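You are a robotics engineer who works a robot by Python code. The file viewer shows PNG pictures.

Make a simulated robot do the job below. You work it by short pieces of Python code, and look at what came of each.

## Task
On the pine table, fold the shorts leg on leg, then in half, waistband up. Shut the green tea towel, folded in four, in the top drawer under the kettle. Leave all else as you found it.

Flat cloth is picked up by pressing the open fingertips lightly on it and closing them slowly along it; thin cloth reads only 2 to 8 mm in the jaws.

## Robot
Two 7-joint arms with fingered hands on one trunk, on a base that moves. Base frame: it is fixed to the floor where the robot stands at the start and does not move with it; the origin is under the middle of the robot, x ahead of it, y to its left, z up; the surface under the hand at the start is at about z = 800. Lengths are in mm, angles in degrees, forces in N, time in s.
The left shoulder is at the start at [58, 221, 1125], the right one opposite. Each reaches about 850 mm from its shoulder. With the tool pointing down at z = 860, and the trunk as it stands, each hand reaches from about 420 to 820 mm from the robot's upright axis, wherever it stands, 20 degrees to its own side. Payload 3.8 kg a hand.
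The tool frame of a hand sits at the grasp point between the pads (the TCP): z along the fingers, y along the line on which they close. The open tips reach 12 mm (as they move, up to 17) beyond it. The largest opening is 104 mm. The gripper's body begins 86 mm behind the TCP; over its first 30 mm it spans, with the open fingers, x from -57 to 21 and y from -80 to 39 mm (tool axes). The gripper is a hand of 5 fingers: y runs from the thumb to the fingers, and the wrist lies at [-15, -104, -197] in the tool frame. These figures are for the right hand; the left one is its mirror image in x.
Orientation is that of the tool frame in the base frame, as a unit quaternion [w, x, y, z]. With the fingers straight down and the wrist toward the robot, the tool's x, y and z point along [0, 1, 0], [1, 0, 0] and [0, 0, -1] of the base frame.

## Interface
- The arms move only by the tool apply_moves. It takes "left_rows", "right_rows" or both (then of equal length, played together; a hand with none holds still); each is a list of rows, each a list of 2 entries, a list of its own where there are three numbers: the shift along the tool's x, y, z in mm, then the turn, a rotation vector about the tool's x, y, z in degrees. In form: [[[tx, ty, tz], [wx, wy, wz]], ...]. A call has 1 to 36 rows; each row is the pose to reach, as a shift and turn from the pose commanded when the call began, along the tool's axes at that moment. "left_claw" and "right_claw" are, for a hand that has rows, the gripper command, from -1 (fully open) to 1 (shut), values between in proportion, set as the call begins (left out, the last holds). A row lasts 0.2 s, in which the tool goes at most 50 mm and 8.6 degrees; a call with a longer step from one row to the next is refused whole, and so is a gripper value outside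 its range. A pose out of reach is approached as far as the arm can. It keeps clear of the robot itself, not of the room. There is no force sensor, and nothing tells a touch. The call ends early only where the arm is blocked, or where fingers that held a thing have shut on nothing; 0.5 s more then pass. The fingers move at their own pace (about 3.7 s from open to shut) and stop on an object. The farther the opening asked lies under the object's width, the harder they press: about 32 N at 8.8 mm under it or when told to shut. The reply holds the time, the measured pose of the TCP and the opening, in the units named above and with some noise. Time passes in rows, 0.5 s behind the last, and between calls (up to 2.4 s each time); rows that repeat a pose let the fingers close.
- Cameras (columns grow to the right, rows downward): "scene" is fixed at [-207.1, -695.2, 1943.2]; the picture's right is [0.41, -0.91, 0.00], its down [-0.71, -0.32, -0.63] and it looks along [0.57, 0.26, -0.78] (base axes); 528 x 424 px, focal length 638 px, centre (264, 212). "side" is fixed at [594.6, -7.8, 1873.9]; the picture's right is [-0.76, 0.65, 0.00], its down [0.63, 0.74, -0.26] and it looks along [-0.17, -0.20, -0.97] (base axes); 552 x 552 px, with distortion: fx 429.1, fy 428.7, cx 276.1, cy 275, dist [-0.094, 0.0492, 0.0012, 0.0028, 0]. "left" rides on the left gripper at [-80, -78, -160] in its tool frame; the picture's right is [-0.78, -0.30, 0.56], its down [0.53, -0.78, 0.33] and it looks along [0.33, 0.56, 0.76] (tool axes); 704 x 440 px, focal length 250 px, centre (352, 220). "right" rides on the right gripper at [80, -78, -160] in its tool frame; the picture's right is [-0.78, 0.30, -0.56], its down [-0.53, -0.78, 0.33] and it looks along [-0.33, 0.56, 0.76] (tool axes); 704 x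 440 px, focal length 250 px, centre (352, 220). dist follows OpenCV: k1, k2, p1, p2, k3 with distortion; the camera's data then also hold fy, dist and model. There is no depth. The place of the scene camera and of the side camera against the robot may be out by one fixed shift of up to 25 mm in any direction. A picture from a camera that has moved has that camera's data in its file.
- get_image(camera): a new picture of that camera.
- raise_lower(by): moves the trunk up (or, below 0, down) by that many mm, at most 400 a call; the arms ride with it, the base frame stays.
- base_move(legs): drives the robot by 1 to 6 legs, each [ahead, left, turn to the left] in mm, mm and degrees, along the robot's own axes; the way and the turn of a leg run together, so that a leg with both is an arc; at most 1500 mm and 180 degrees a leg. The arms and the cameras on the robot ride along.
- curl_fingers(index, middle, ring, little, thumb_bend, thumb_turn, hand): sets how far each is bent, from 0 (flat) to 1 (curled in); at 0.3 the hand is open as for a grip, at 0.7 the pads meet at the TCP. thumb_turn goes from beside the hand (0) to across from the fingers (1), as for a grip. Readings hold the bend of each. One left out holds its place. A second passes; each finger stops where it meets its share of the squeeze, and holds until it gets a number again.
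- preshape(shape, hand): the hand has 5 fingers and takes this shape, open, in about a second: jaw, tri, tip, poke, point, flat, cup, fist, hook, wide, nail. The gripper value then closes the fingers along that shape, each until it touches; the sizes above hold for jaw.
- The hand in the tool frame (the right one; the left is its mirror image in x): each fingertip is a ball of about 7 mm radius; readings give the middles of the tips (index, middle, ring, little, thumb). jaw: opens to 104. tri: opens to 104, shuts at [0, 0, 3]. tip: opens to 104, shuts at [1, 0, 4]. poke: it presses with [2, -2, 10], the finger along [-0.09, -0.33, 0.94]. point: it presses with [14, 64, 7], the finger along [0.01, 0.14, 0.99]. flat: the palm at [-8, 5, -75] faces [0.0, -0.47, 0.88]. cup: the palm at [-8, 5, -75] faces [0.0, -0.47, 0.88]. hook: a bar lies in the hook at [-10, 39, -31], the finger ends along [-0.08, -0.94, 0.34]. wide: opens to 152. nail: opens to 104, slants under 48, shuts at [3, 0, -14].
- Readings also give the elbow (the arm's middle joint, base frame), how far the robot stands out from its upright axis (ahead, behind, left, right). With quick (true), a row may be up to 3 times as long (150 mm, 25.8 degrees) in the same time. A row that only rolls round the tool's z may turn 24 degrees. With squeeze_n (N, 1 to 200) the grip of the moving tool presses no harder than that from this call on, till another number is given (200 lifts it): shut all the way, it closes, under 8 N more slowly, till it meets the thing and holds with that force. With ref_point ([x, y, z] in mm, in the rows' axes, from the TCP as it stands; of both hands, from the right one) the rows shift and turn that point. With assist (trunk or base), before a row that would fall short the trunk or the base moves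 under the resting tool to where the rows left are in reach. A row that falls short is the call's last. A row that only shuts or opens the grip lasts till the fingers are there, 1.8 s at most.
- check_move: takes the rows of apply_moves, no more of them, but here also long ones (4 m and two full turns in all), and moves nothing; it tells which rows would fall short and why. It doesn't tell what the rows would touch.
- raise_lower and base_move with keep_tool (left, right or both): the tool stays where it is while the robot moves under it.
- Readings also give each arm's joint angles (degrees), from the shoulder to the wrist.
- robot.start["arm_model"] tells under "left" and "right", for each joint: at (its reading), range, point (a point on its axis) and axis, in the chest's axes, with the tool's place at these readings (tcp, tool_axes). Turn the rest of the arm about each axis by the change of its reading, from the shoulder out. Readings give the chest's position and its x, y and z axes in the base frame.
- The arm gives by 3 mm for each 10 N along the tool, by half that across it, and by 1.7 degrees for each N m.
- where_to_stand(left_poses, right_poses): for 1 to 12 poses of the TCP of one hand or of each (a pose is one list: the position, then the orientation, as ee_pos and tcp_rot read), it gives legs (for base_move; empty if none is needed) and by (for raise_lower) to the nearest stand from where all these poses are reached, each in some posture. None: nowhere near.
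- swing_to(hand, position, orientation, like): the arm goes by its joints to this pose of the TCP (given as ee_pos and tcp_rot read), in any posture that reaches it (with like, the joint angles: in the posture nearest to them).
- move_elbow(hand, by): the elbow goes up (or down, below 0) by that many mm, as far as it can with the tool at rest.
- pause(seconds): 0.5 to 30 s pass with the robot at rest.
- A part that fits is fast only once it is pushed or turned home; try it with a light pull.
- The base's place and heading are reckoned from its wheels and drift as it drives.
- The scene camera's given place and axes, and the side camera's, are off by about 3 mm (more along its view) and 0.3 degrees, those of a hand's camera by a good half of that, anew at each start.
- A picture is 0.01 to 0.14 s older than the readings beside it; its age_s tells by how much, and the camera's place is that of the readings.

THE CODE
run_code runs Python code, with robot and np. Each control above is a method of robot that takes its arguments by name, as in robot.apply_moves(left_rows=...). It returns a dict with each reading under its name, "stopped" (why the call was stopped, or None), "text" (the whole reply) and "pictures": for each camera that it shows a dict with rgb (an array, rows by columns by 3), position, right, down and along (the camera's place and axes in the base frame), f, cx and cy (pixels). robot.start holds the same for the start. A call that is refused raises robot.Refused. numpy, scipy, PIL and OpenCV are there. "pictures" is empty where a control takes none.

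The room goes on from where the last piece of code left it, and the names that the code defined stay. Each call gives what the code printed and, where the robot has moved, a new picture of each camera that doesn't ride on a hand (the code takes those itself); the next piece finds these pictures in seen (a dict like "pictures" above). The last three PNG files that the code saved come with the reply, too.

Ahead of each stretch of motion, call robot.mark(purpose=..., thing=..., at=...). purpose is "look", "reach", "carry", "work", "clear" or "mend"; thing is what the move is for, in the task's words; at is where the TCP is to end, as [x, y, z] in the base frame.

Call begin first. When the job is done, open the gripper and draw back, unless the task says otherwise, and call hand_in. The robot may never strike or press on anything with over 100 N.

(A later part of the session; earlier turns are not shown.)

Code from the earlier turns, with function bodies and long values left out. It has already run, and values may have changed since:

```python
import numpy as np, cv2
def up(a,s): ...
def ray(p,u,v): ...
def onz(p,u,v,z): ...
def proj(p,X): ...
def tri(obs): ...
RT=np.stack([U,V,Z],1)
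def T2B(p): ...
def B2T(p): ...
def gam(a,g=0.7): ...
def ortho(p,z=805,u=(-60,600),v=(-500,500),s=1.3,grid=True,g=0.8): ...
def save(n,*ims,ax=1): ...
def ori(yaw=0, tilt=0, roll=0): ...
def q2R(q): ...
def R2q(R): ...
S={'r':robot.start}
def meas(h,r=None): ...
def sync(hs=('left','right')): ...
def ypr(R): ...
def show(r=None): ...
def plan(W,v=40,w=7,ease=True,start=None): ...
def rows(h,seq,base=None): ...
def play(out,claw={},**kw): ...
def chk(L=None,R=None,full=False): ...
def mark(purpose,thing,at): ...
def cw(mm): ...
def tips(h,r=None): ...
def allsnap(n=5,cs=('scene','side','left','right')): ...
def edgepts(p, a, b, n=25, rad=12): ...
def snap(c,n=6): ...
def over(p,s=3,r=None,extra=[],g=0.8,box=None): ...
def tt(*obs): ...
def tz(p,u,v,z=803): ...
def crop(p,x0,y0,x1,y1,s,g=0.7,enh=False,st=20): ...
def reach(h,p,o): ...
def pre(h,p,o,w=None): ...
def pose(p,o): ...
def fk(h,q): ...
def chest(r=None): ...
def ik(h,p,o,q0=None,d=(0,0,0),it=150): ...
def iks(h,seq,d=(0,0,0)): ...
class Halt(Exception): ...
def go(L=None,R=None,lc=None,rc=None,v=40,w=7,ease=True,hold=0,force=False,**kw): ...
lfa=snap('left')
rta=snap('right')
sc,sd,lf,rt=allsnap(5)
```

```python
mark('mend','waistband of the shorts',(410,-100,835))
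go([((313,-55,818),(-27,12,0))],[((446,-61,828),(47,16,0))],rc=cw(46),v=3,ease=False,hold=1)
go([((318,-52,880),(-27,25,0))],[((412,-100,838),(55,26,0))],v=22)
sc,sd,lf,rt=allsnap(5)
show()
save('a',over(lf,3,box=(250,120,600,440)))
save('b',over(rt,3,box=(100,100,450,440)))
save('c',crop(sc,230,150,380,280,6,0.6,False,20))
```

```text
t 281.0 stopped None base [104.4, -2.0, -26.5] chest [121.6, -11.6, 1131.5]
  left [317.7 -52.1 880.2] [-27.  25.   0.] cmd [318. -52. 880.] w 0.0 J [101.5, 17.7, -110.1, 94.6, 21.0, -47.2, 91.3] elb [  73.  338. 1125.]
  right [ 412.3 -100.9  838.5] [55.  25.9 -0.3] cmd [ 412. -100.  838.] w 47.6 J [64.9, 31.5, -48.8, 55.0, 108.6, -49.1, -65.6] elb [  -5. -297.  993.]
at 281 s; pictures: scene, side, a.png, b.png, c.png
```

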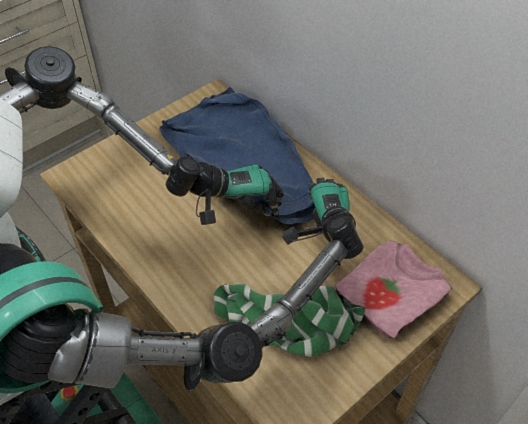

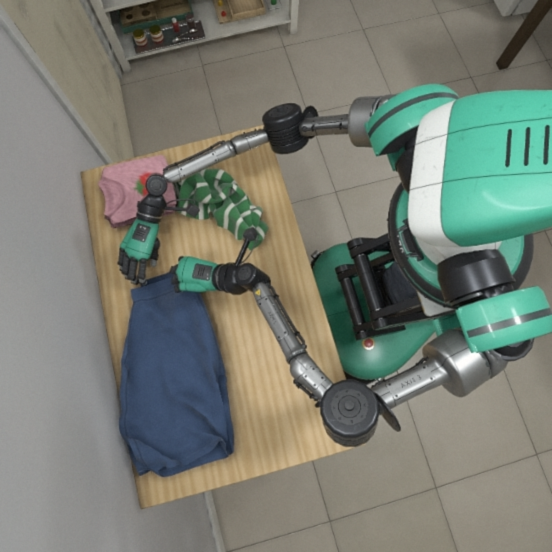

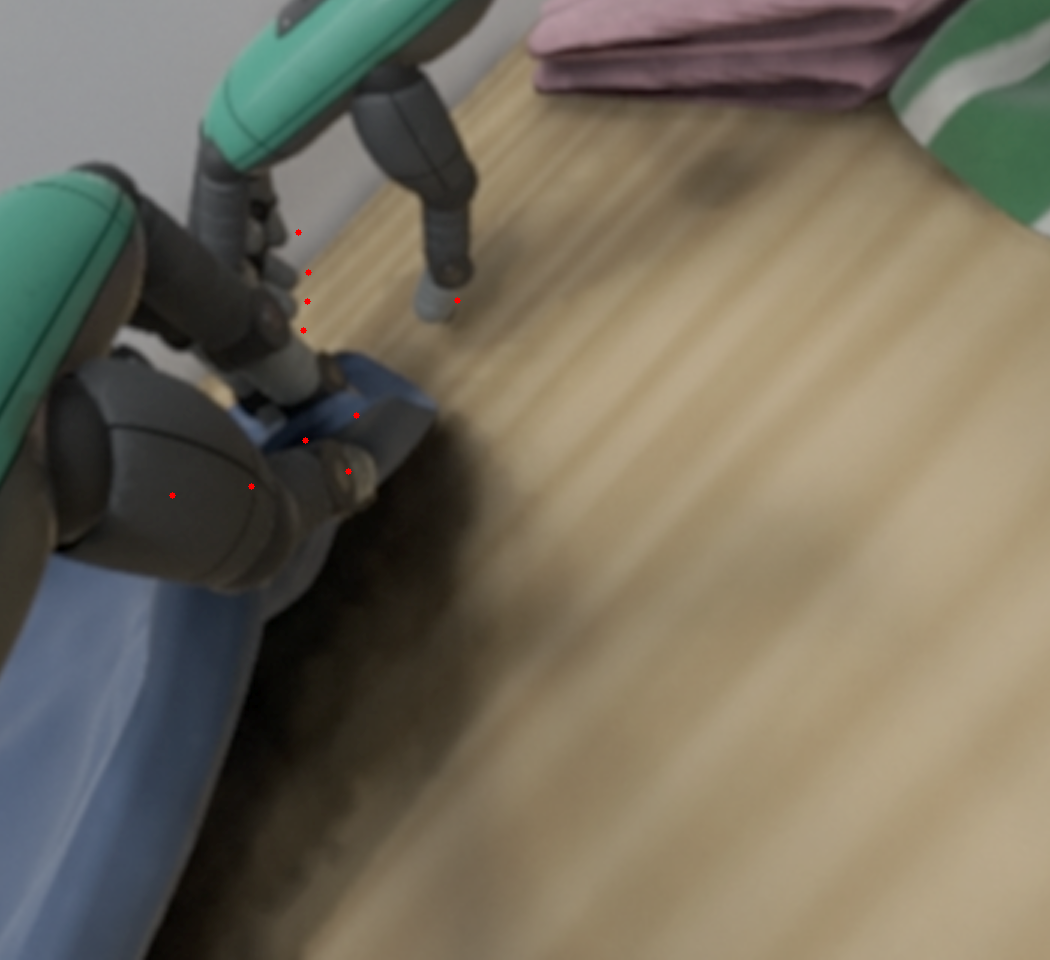

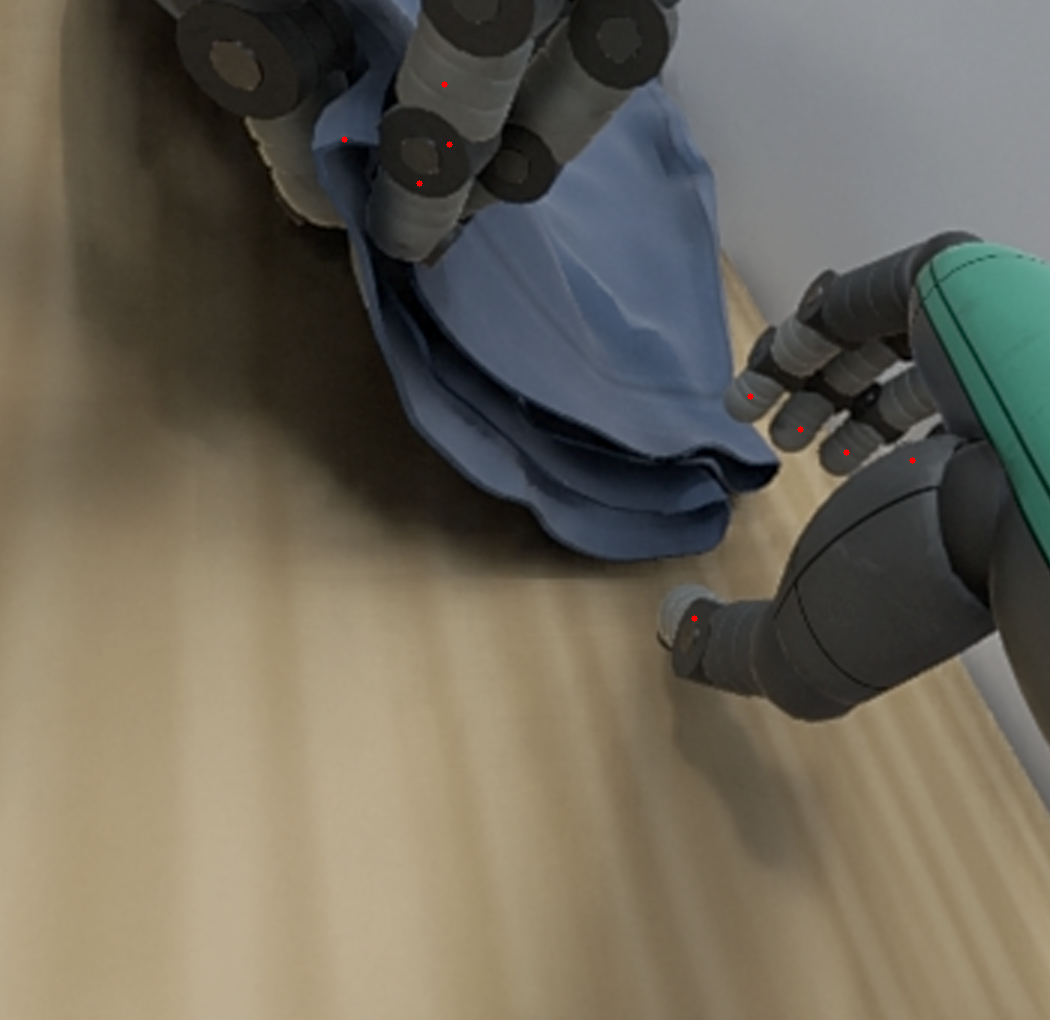

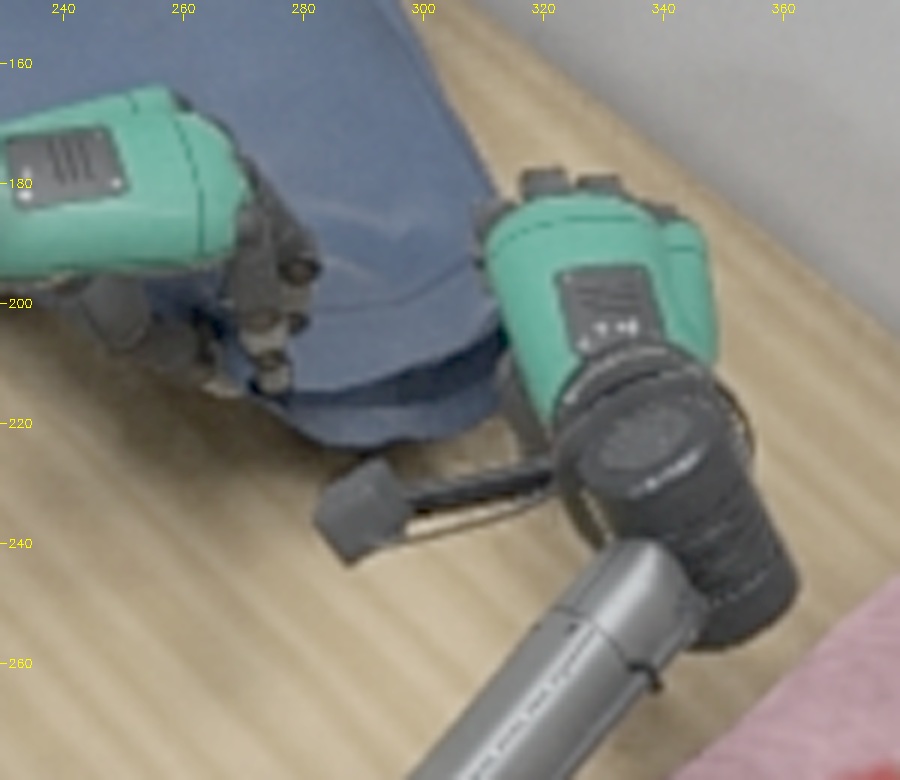

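```python
go([((322,-52,902),(-27,28,0))],[((397,-84,830),(55,26,0))],v=18)
sc,sd,lf,rt=allsnap(5)
show()
save('b',over(rt,4,box=(170,130,430,380)))
save('c',crop(sc,230,150,380,280,6,0.6,False,20))
print(np.array([B2T(t) for t in tips('right')]).round(1))
print(B2T(np.array(rt['position'])))
```

```text
t 282.1 stopped None base [104.4, -2.0, -26.5] chest [121.7, -11.7, 1131.1]
  left [321.5 -51.9 901.5] [-27.  28.  -0.] cmd [322. -52. 902.] w 0.0 J [102.0, 19.1, -108.5, 96.4, 18.3, -48.0, 92.0] elb [  72.  346. 1128.]
  right [397.2 -84.7 829.7] [55.  25.7 -0.3] cmd [397. -84. 830.] w 47.6 J [62.9, 34.1, -51.6, 61.8, 108.4, -44.9, -62.0] elb [ -16. -308.  987.]
[[ 408.8  -57.   840. ]
 [ 423.6  -67.6  840.2]
 [ 435.   -77.7  843.5]
 [ 445.9  -88.1  855. ]
 [ 382.3 -106.1  813.3]]
[ 249.84474281 -152.88591986  940.1       ]
at 282 s; pictures: scene, side, b.png, c.png
```

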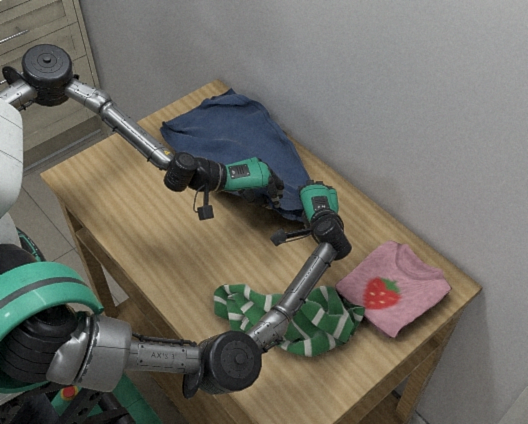

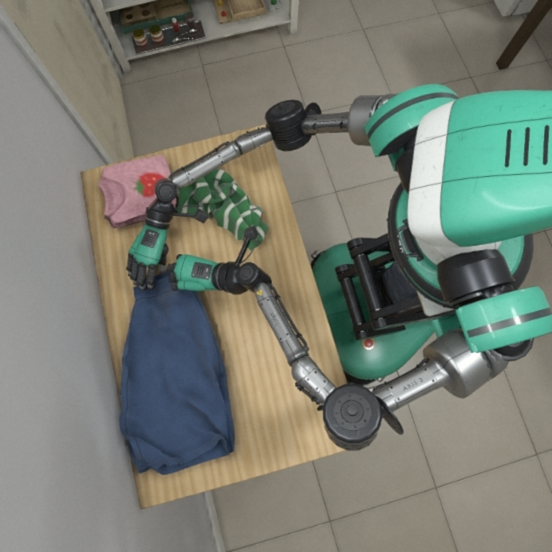

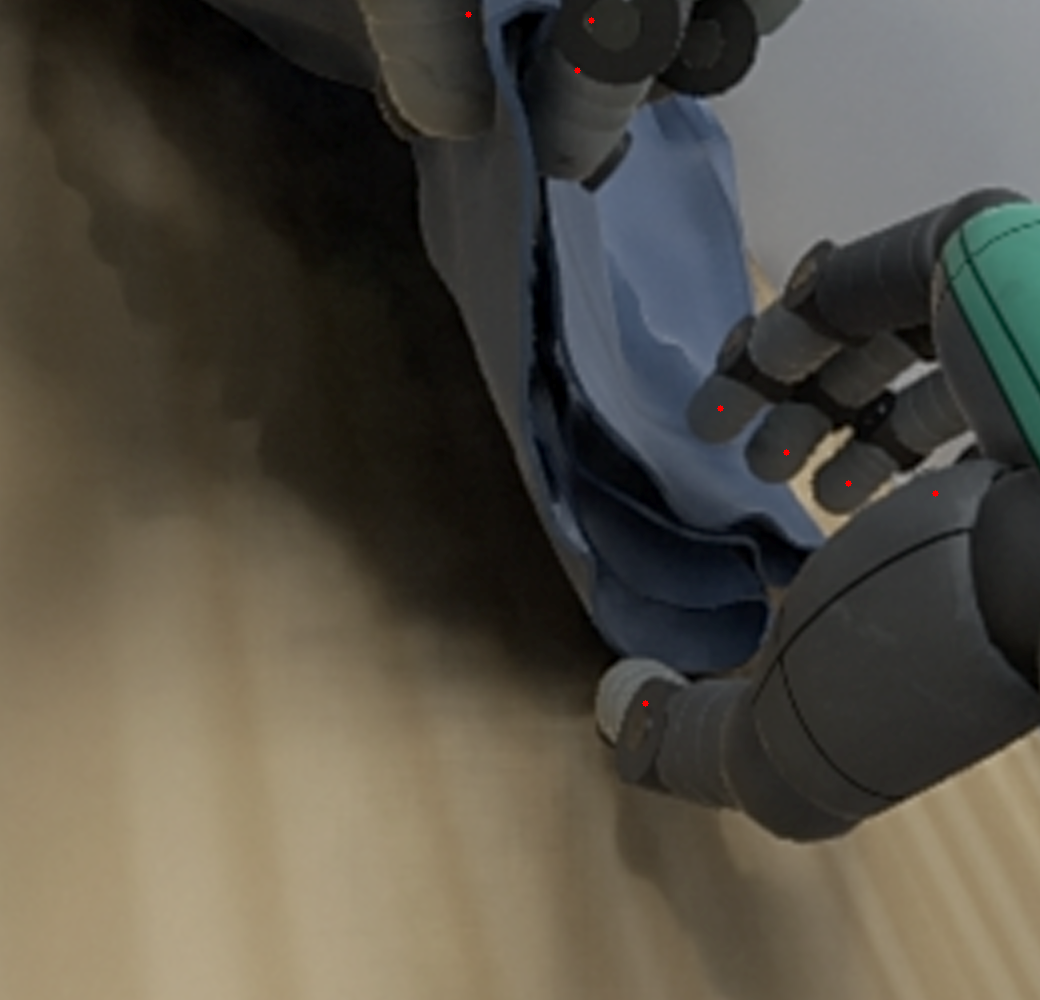

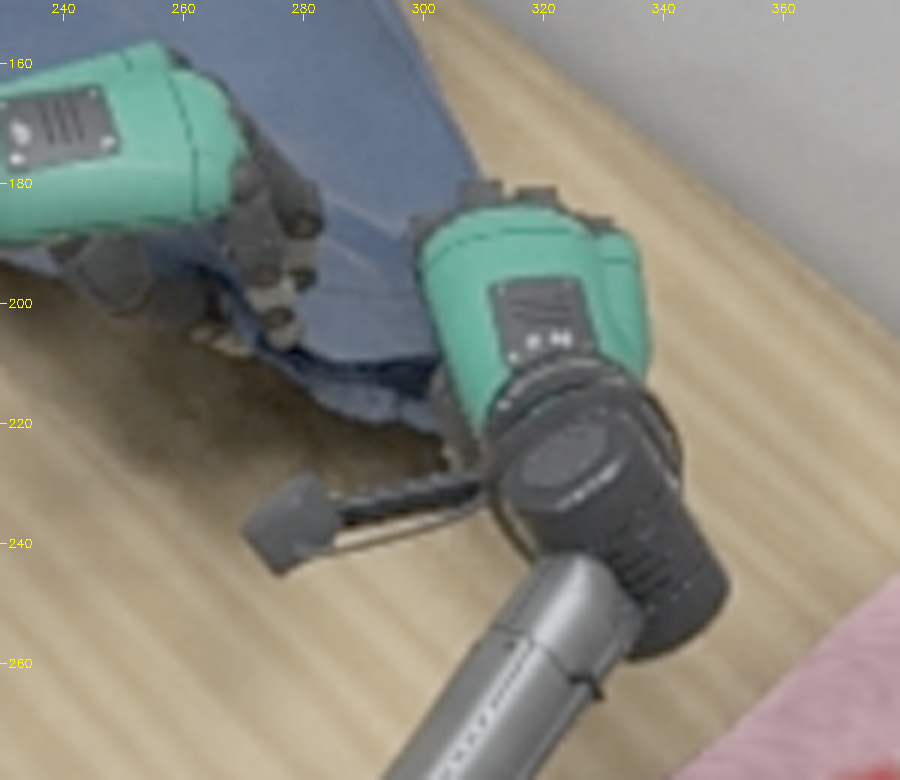

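```python
C=B2T(np.array(rt['position']))
def onV(p,u,v,V):
    C=B2T(np.array(p['position'])); a=tz(p,u,v,800); d=a-C; return C+d*(V-C[1])/d[1]
for uv in [(350,297),(361,288),(336,297),(320,287.5),(317.5,272.5),(305,250),(302,220),(358,266),(376,267),(330,258)]:
    print(uv,tz(rt,*uv,801).round(0),[onV(rt,*uv,V).round(0) for V in (-88,-80,-70)])
```

```text
(350, 297) [421. -98. 801.] [array([450., -88., 777.]), array([475., -80., 757.]), array([506., -70., 732.])]
(361, 288) [441. -91. 801.] [array([449., -88., 795.]), array([474., -80., 777.]), array([505., -70., 755.])]
(336, 297) [404. -96. 801.] [array([425., -88., 783.]), array([446., -80., 763.]), array([473., -70., 739.])]
(320, 287.5) [392. -86. 801.] [array([386., -88., 806.]), array([403., -80., 789.]), array([424., -70., 769.])]
(317.5, 272.5) [396. -72. 801.] [array([366., -88., 829.]), array([381., -80., 815.]), array([399., -70., 798.])]
(305, 250) [392. -49. 801.] [array([338., -88., 853.]), array([349., -80., 843.]), array([363., -70., 829.])]
(302, 220) [404. -12. 801.] [array([321., -88., 876.]), array([330., -80., 868.]), array([341., -70., 858.])]
(358, 266) [454. -66. 801.] [array([403., -88., 836.]), array([422., -80., 823.]), array([445., -70., 807.])]
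(376, 267) [484. -68. 801.] [array([430., -88., 833.]), array([452., -80., 820.]), array([480., -70., 804.])]
(330, 258) [418. -57. 801.] [array([364., -88., 846.]), array([378., -80., 834.]), array([395., -70., 820.])]
at 282 s; pictures: none, as the robot has not moved
```

```python
go(None,[((388,-79,830),(57,30,0)),((393,-53,830),(57,30,0))],v=14)
rta=snap('right')
go(None,[((403,-55,821),(57,30,0))],rc=1,v=1.7,ease=False,hold=1)
sc,sd,lf,rt=allsnap(5)
show()
save('b',crop(rta,220,170,420,350,3.2,0.5),crop(rt,220,170,420,350,3.2,0.5))
save('c',crop(sc,230,150,380,280,6,0.6,False,20))
print(S['r']['right_fingertips'])
```

```text
t 285.9 stopped None base [104.4, -2.0, -26.5] chest [121.6, -11.6, 1131.1]
  left [322.3 -51.9 900.6] [-27.2  28.   -0. ] cmd [322. -52. 902.] w 0.0 J [101.9, 19.1, -108.6, 96.2, 18.2, -47.9, 92.1] elb [  72.  346. 1127.]
  right [402.8 -55.7 822.1] [57.2 29.8 -0.2] cmd [403. -55. 821.] w 0.0 J [61.3, 28.6, -48.2, 56.9, 111.0, -45.6, -69.5] elb [ -10. -284.  975.]
[[6.7, 5.1, 5.0], [-11.8, 2.2, 4.8], [-27.0, 0.6, 1.2], [-43.2, 2.4, -12.0], [-0.1, -14.2, 3.7]]
at 286 s; pictures: scene, side, b.png, c.png
```

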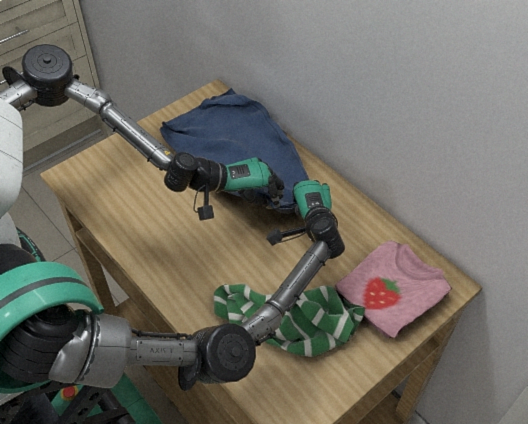

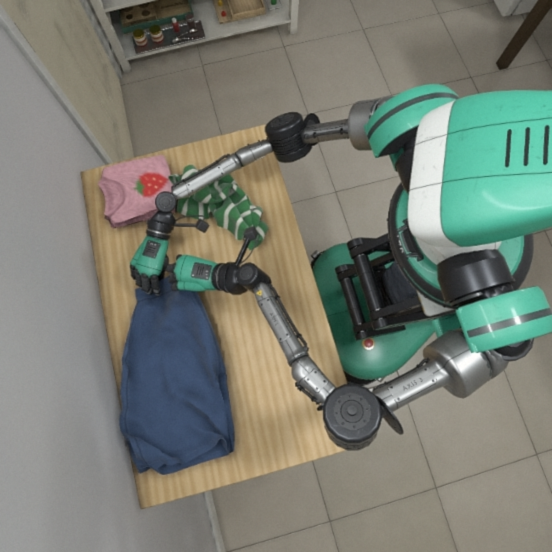

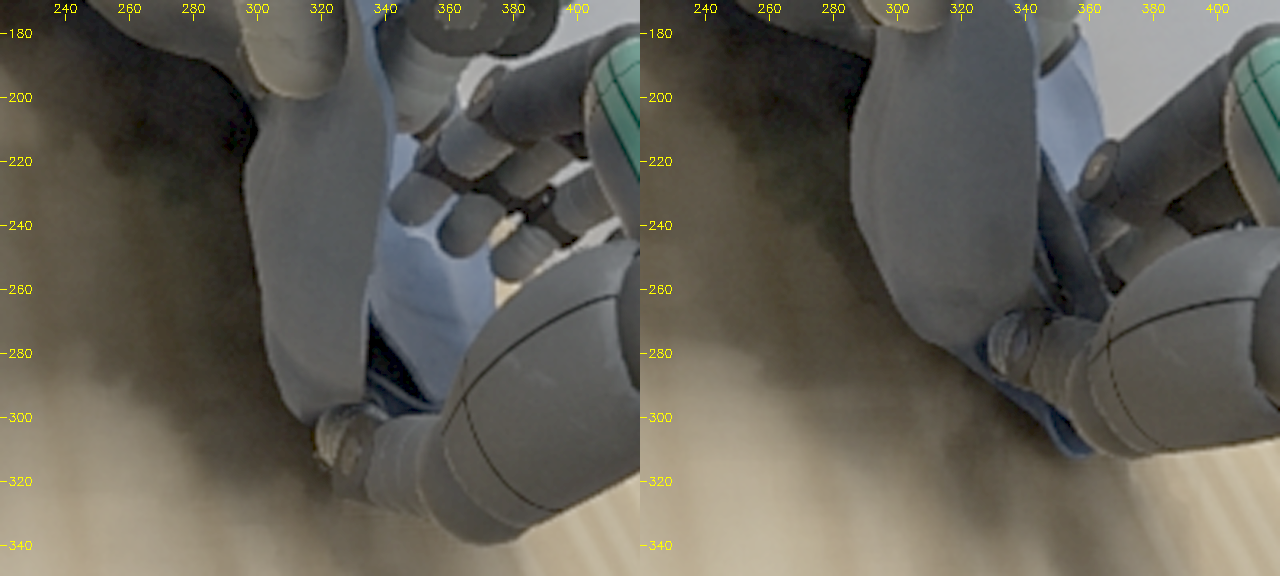

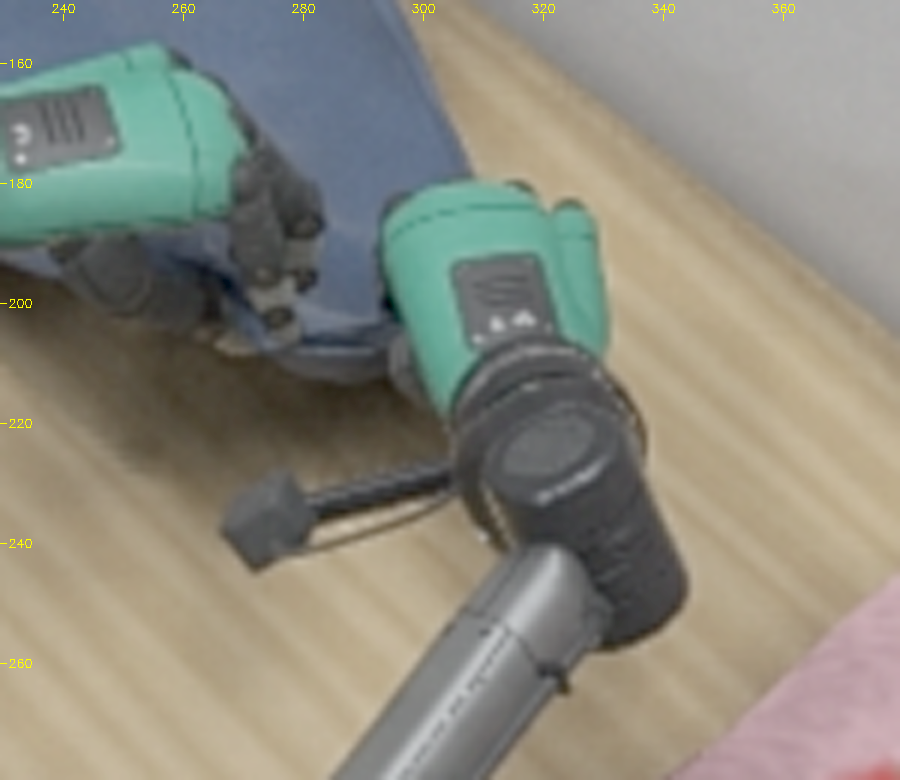

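```python
print(type(ori(0,0,0)))
def axes(o):
    Rm=ori(*o); Rm=Rm.as_matrix() if hasattr(Rm,'as_matrix') else np.array(Rm)
    return (RT.as_matrix() if hasattr(RT,'as_matrix') else np.array(RT)).T@Rm
print(axes((0,0,0)).round(2)); print(axes((-25,20,-55)).round(2))
def hpts(h,p,o):
    A=axes(o); s=1 if h=='right' else -1
    pts={'idx':(6,7,4),'lit':(-42,10,-12),'th':(0,-8,3),'pipI':(10,32,-25),'pipL':(-45,30,-35),'knI':(12,42,-62),'knL':(-48,35,-68),'palm':(-15,-10,-100),'thb':(5,-45,-70),'cuff':(-15,-55,-150),'wr':(-15,-104,-197),'cam':(80,-78,-160)}
    return {k:np.array(p)+A@(np.array(v)*[s,1,1]) for k,v in pts.items()}
RAD=dict(idx=8,lit=8,th=8,pipI=11,pipL=11,knI=14,knL=14,palm=42,thb=24,cuff=42,wr=48,cam=24)
def gap(pl,ol,pr,orr):
    a=hpts('left',pl,ol); b=hpts('right',pr,orr)
    return min((round(np.linalg.norm(a[i]-b[j])-RAD[i]-RAD[j]),i,j) for i in a for j in b)
def low(h,p,o):
    a=hpts(h,p,o); return min((round(a[k][2]-RAD[k]),k) for k in a)
print(gap((322,-52,901),(-27,28,0),(403,-55,822),(57,30,0)))
print(gap((315,20,940),(-27,24,-20),(425,20,940),(55,24,0)))
for ol,orr in [((-25,20,-55),(52,22,0)),((-25,20,-55),(45,10,-15)),((-25,20,-55),(55,10,-25)),((-15,15,-60),(40,5,-20))]:
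    print(ol,orr,gap((328,362,852),ol,(440,358,840),orr),low('left',(328,362,852),ol),low('right',(440,358,840),orr))
    print('  ',ik('left',(328,362,852),ol,d=(0,280,0))[:3],ik('right',(440,358,840),orr,d=(0,280,0))[:3],axes(orr)[:,1].round(2),axes(orr)[:,2].round(2))
```

```text
<class 'numpy.ndarray'>
[[-0.42  0.91  0.  ]
 [ 0.91  0.42  0.  ]
 [ 0.    0.   -1.  ]]
[[ 0.28  0.94  0.19]
 [ 0.57 -0.   -0.82]
 [-0.77  0.34 -0.54]]
(41, 'idx', 'knI')
(59, 'knI', 'knI')
(-25, 20, -55) (52, 22, 0) (57, 'knI', 'knI') (822, 'lit') (826, 'th')
   (array([ 81.,  40., -98.,  71.,   6.,  32., 119.]), 0.0, 0.0) (array([ 71.,   7., -51.,  43.,  84., -41., -46.]), 0.0, 0.0) [0.21 0.9  0.37] [ 0.09  0.36 -0.93]
(-25, 20, -55) (45, 10, -15) (43, 'pipI', 'palm') (822, 'lit') (828, 'idx')
   (array([ 81.,  40., -98.,  71.,   6.,  32., 119.]), 0.0, 0.0) (array([ 78.,   8., -69.,  53.,  51., -42.,  -4.]), 0.0, 0.0) [0.34 0.92 0.17] [ 0.3   0.07 -0.95]
(-25, 20, -55) (55, 10, -25) (31, 'knI', 'knI') (822, 'lit') (827, 'idx')
   (array([ 81.,  40., -98.,  71.,   6.,  32., 119.]), 0.0, 0.0) (array([ 76.,  10., -69.,  58.,  47., -39., -13.]), 0.0, 0.0) [0.18 0.97 0.17] [ 0.44  0.08 -0.89]
(-15, 15, -60) (40, 5, -20) (39, 'pipI', 'palm') (817, 'lit') (827, 'idx')
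   (array([  82.,   43., -101.,   78.,   19.,   22.,  115.]), 0.0, 0.0) (array([ 80.,   4., -72.,  51.,  42., -49.,   5.]), 0.0, 0.0) [0.43 0.9  0.09] [ 0.34 -0.07 -0.94]
at 286 s; pictures: none, as the robot has not moved
```

```python
def axes(o): return np.array(ori(*o))
print(axes((0,0,0)).round(2)); print(axes((-25,20,-55)).round(2))
print(hpts('right',(403,-55,822),(57,30,0))['cam'],B2T(np.array(rt['position'])))
print(gap((322,-52,901),(-27,28,0),(403,-55,822),(57,30,0)))
print(gap((315,20,940),(-27,24,-20),(425,20,940),(55,24,0)),gap((315,20,940),(-27,24,-35),(425,20,940),(55,20,0)))
for ol,orr in [((-25,20,-55),(52,22,0)),((-25,20,-55),(45,10,-15)),((-25,20,-55),(55,10,-25)),((-15,15,-60),(40,5,-20)),((-20,20,-60),(55,8,-20))]:
    print(ol,orr,gap((328,362,852),ol,(440,358,840),orr),low('left',(328,362,852),ol),low('right',(440,358,840),orr))
    print('  ',ik('left',(328,362,852),ol,d=(0,280,0))[:3],ik('right',(440,358,840),orr,d=(0,280,0))[:3],axes(orr)[:,1].round(2),axes(orr)[:,2].round(2))
```

```text
[[ 0.  1.  0.]
 [ 1.  0.  0.]
 [ 0.  0. -1.]]
[[ 0.5   0.85 -0.17]
 [ 0.4  -0.4  -0.83]
 [-0.77  0.34 -0.54]]
[ 255.54487503 -135.17470398  921.56406461] [ 254.3370422  -135.85009741  922.4       ]
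(23, 'pipI', 'palm')
(33, 'pipI', 'thb') (35, 'pipI', 'thb')
(-25, 20, -55) (52, 22, 0) (36, 'pipI', 'thb') (822, 'lit') (826, 'th')
   (array([ 81.,  40., -98.,  71.,   6.,  32., 119.]), 0.0, 0.0) (array([ 71.,   7., -51.,  43.,  84., -41., -46.]), 0.0, 0.0) [0.57 0.73 0.37] [ 0.23  0.3  -0.93]
(-25, 20, -55) (45, 10, -15) (10, 'pipI', 'thb') (822, 'lit') (828, 'idx')
   (array([ 81.,  40., -98.,  71.,   6.,  32., 119.]), 0.0, 0.0) (array([ 78.,   8., -69.,  53.,  51., -42.,  -4.]), 0.0, 0.0) [0.7  0.7  0.17] [ 0.3  -0.06 -0.95]
(-25, 20, -55) (55, 10, -25) (1, 'knI', 'palm') (822, 'lit') (827, 'idx')
   (array([ 81.,  40., -98.,  71.,   6.,  32., 119.]), 0.0, 0.0) (array([ 76.,  10., -69.,  58.,  47., -39., -13.]), 0.0, 0.0) [0.56 0.81 0.17] [ 0.44 -0.11 -0.89]
(-15, 15, -60) (40, 5, -20) (5, 'pipI', 'thb') (817, 'lit') (827, 'idx')
   (array([  82.,   43., -101.,   78.,   19.,   22.,  115.]), 0.0, 0.0) (array([ 80.,   4., -72.,  51.,  42., -49.,   5.]), 0.0, 0.0) [0.76 0.64 0.09] [ 0.28 -0.21 -0.94]
(-20, 20, -60) (55, 8, -20) (15, 'knI', 'palm') (819, 'lit') (827, 'idx')
   (array([ 78.,  41., -95.,  72.,  12.,  30., 115.]), 0.0, 0.0) (array([ 78.,   8., -69.,  52.,  57., -42., -20.]), 0.0, 0.0) [0.57 0.81 0.14] [ 0.36 -0.09 -0.93]
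at 286 s; pictures: none, as the robot has not moved
```

```python
mark('work','fold the shorts in half, waistband up',(440,358,840))
go([((319,-28,913),(-27,26,-8)),((317,30,940),(-27,22,-25))],[((420,-28,880),(56,27,0)),((426,30,940),(55,22,0))],v=25)
sc,sd,lf,rt=allsnap(5)
show()
save('a',gam(lf['rgb']) if False else lf['rgb'],rt['rgb'],ax=0)
save('c',crop(sc,140,60,380,280,4,0.6,False,20))
```

```text
t 288.5 stopped None base [104.3, -2.0, -26.5] chest [121.5, -11.6, 1131.5]
  left [320.6  32.1 942.6] [-26.9  22.5 -24.8] cmd [317.  30. 940.] w 0.0 J [114.2, 38.3, -118.4, 99.1, 44.1, -10.1, 84.0] elb [  30.  438. 1174.]
  right [423.8  30.1 938.5] [54.9 21.9  0.4] cmd [426.  30. 940.] w 0.0 J [81.1, 22.5, -62.1, 59.0, 96.1, -46.5, -36.8] elb [  40. -253. 1050.]
at 289 s; pictures: scene, side, a.png, c.png
```

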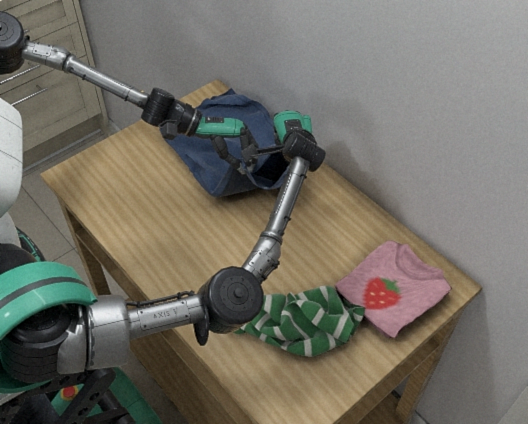

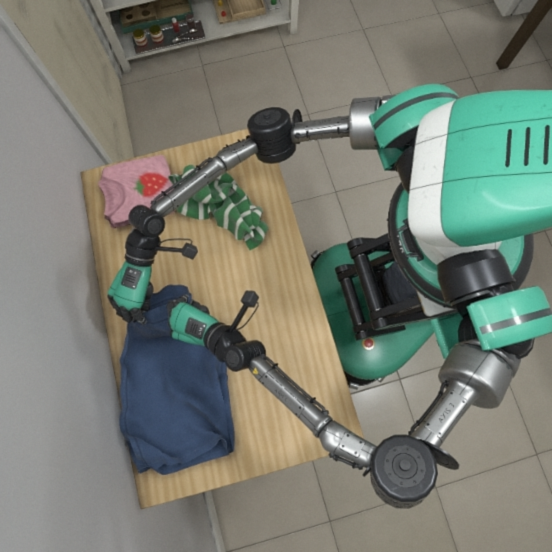

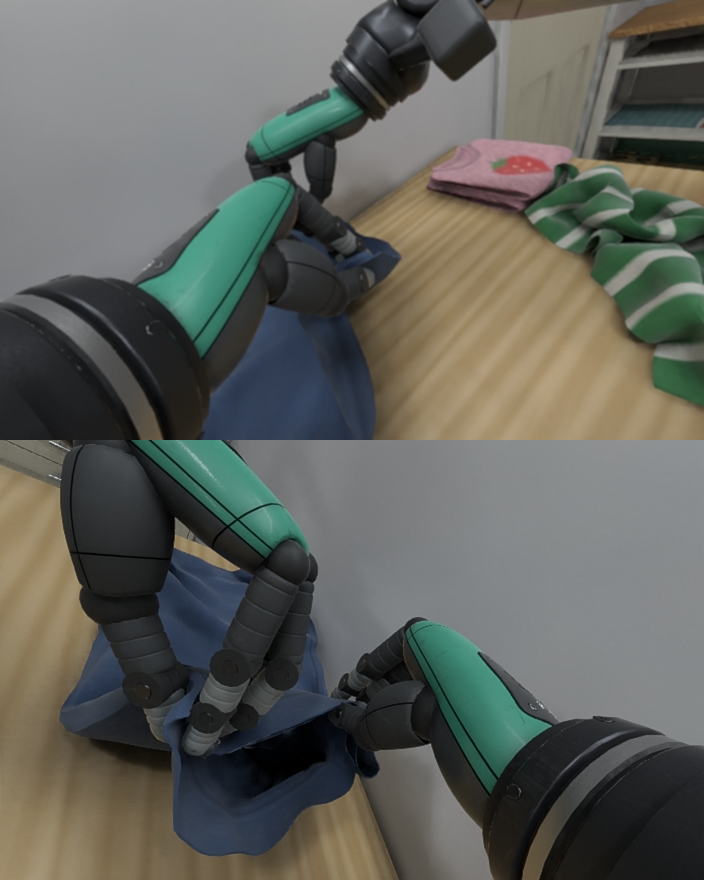

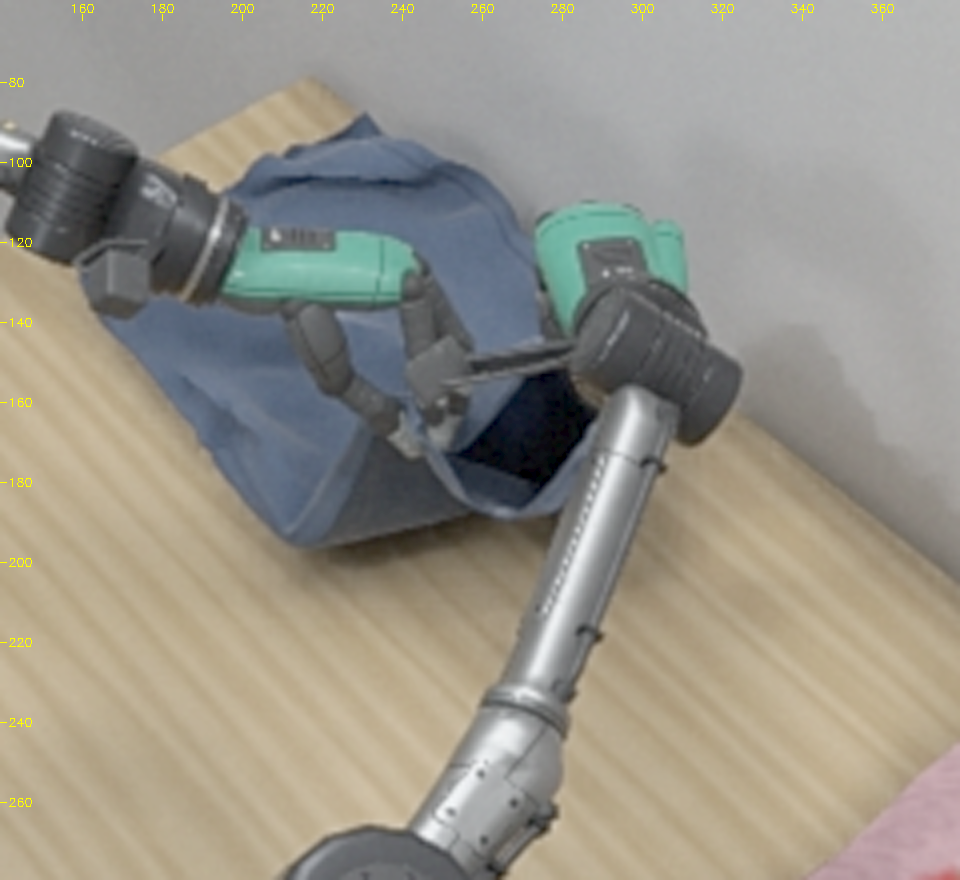

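```python
save('a',crop(rt,150,200,420,440,4,0.5,True,20))
print(S['r']['right_fingertips'],S['r']['left_fingertips'])
```

```text
[[5.5, 8.3, 6.2], [-11.8, 0.2, 4.5], [-27.0, 0.6, 1.2], [-43.2, 2.4, -12.0], [3.1, -6.8, 2.7]] [[-7.7, 3.9, 5.4], [8.9, 6.3, 5.8], [26.9, 0.1, 1.4], [41.4, 2.2, -13.6], [-1.1, -9.5, 3.3]]
at 289 s; pictures: a.png
```

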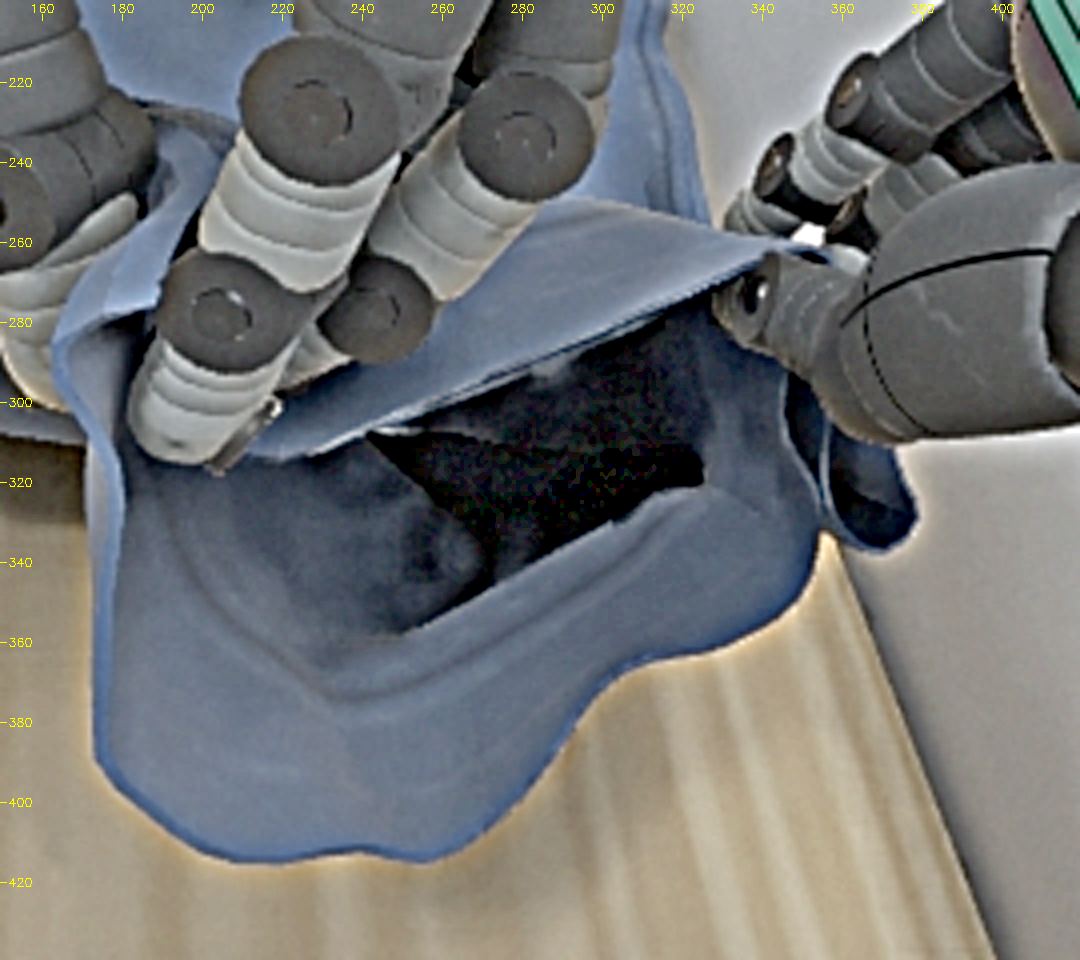

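```python
go([((324,45,938),(-26,21,-38))],[((423,42,938),(55,20,0))],v=20)
r=robot.base_move(legs=[[-8,255,0]]); S['r']=r; sync(); show()
sc,sd,lf,rt=allsnap(5)
save('a',lf['rgb'],rt['rgb'],ax=0)
save('c',crop(sc,120,40,330,230,4.5,0.6,False,20))
save('b',ortho(sd,812,u=(220,590),v=(0,520),s=2,g=0.55))
```

```text
t 292.5 stopped None base [212.9, 232.9, -25.9] chest [229.6, 226.8, 1131.5]
  left [323.6 310.3 939.5] [-25.6  21.3 -38.1] cmd [323.6 310.3 939.5] w 0.0 J [118.0, 36.0, -129.9, 91.9, 51.3, 10.9, 88.7] elb [  28.  693. 1186.]
  right [420.6 307.7 938. ] [55.7 20.   0. ] cmd [420.6 307.7 938. ] w 0.0 J [82.5, 20.6, -63.4, 57.8, 94.5, -47.4, -34.9] elb [  44.   19. 1055.]
at 294 s; pictures: scene, side, a.png, c.png, b.png
```

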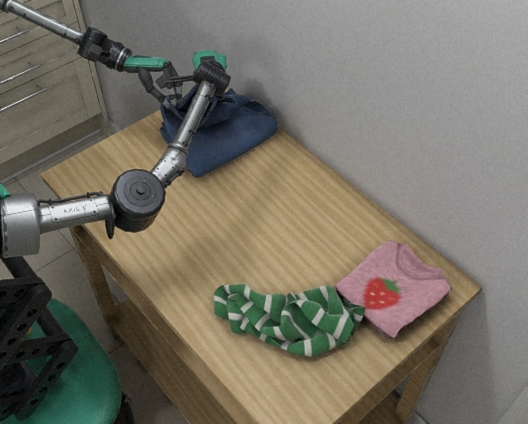

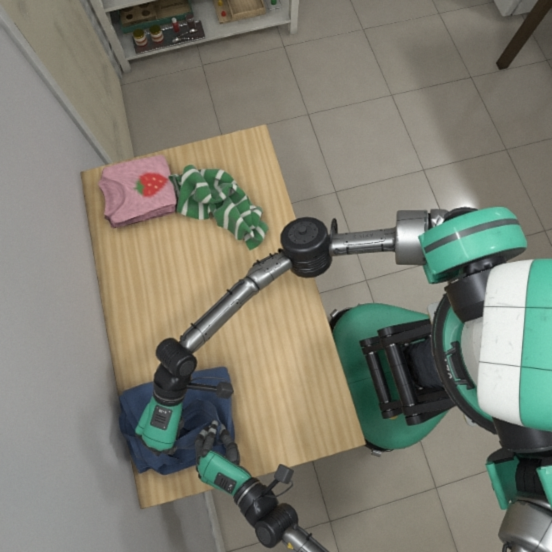

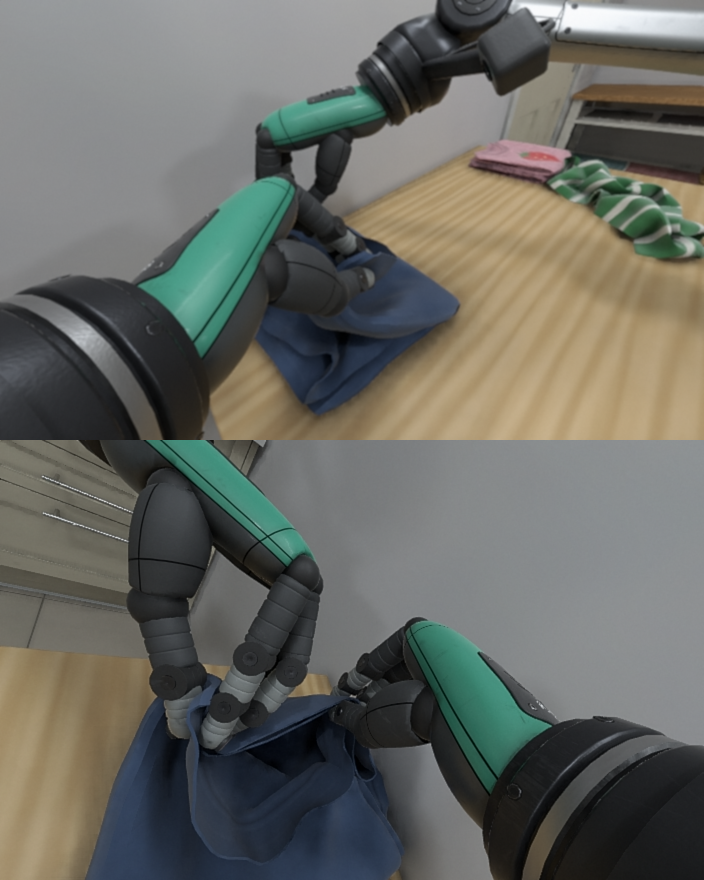

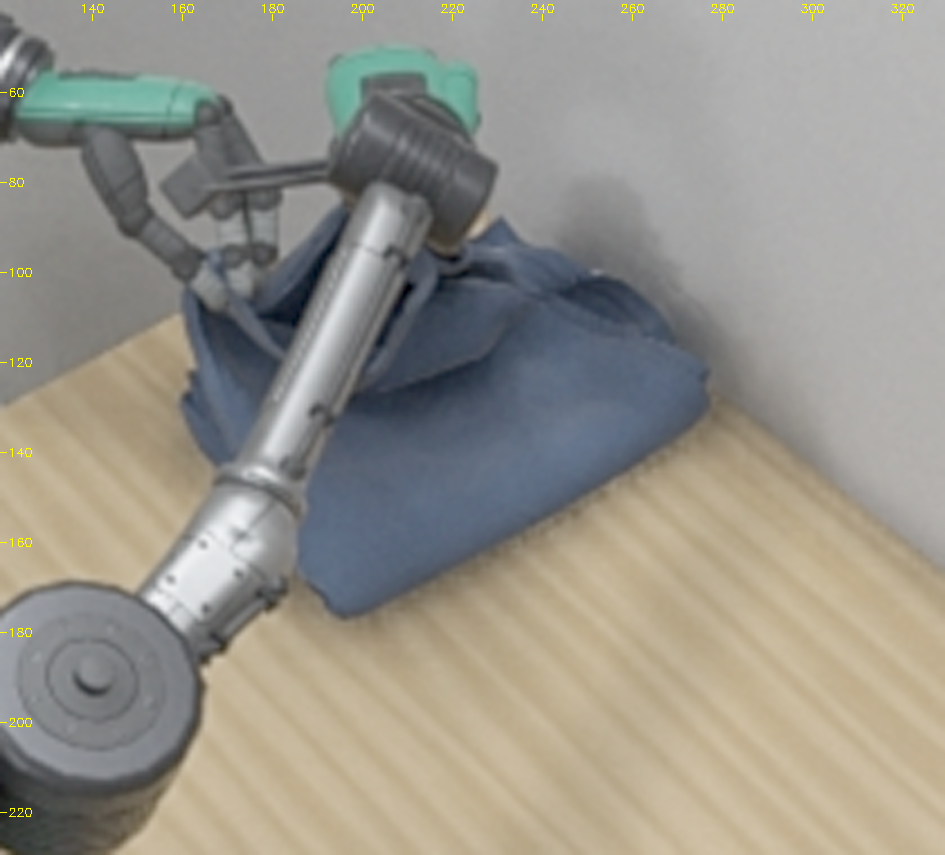

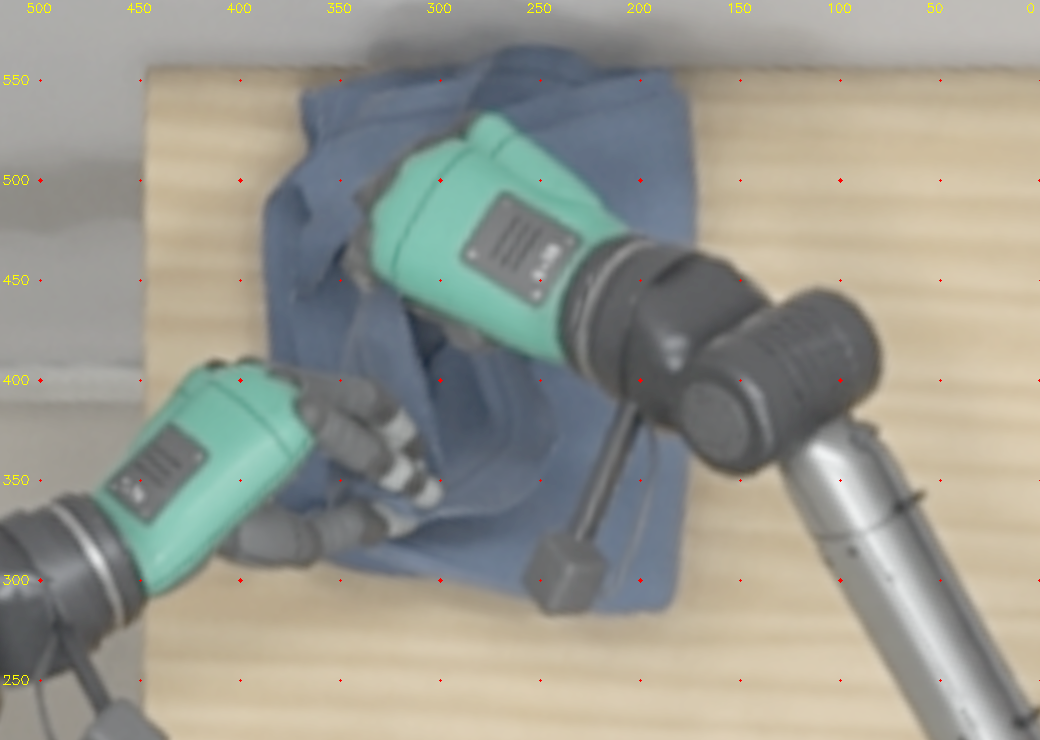

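```python
go([((328,348,895),(-25,20,-48)),((334,370,852),(-25,20,-55))],[((427,345,890),(55,20,0)),((433,367,842),(53,20,-3))],v=22)
sc,sd,lf,rt=allsnap(5)
show()
save('a',crop(lf,200,140,520,440,2.5,0.6),crop(rt,100,140,440,440,2.5,0.6))
save('c',crop(sc,120,40,330,230,4.5,0.6,False,20))
save('b',ortho(sd,820,u=(220,590),v=(100,520),s=2.4,g=0.55))
```

```text
t 295.5 stopped None base [212.7, 232.6, -25.9] chest [228.4, 225.9, 1132.3]
  left [335.1 369.9 853.5] [-24.8  20.1 -54.8] cmd [334. 370. 852.] w 0.0 J [97.0, 35.4, -126.5, 67.6, 38.7, 40.5, 101.5] elb [  36.  689. 1097.]
  right [431.7 365.6 842. ] [53.3 20.1 -3.1] cmd [433. 367. 842.] w 0.0 J [76.3, 8.9, -66.6, 46.2, 88.0, -34.7, -37.0] elb [  45.   79. 1021.]
at 296 s; pictures: scene, side, a.png, c.png, b.png
```

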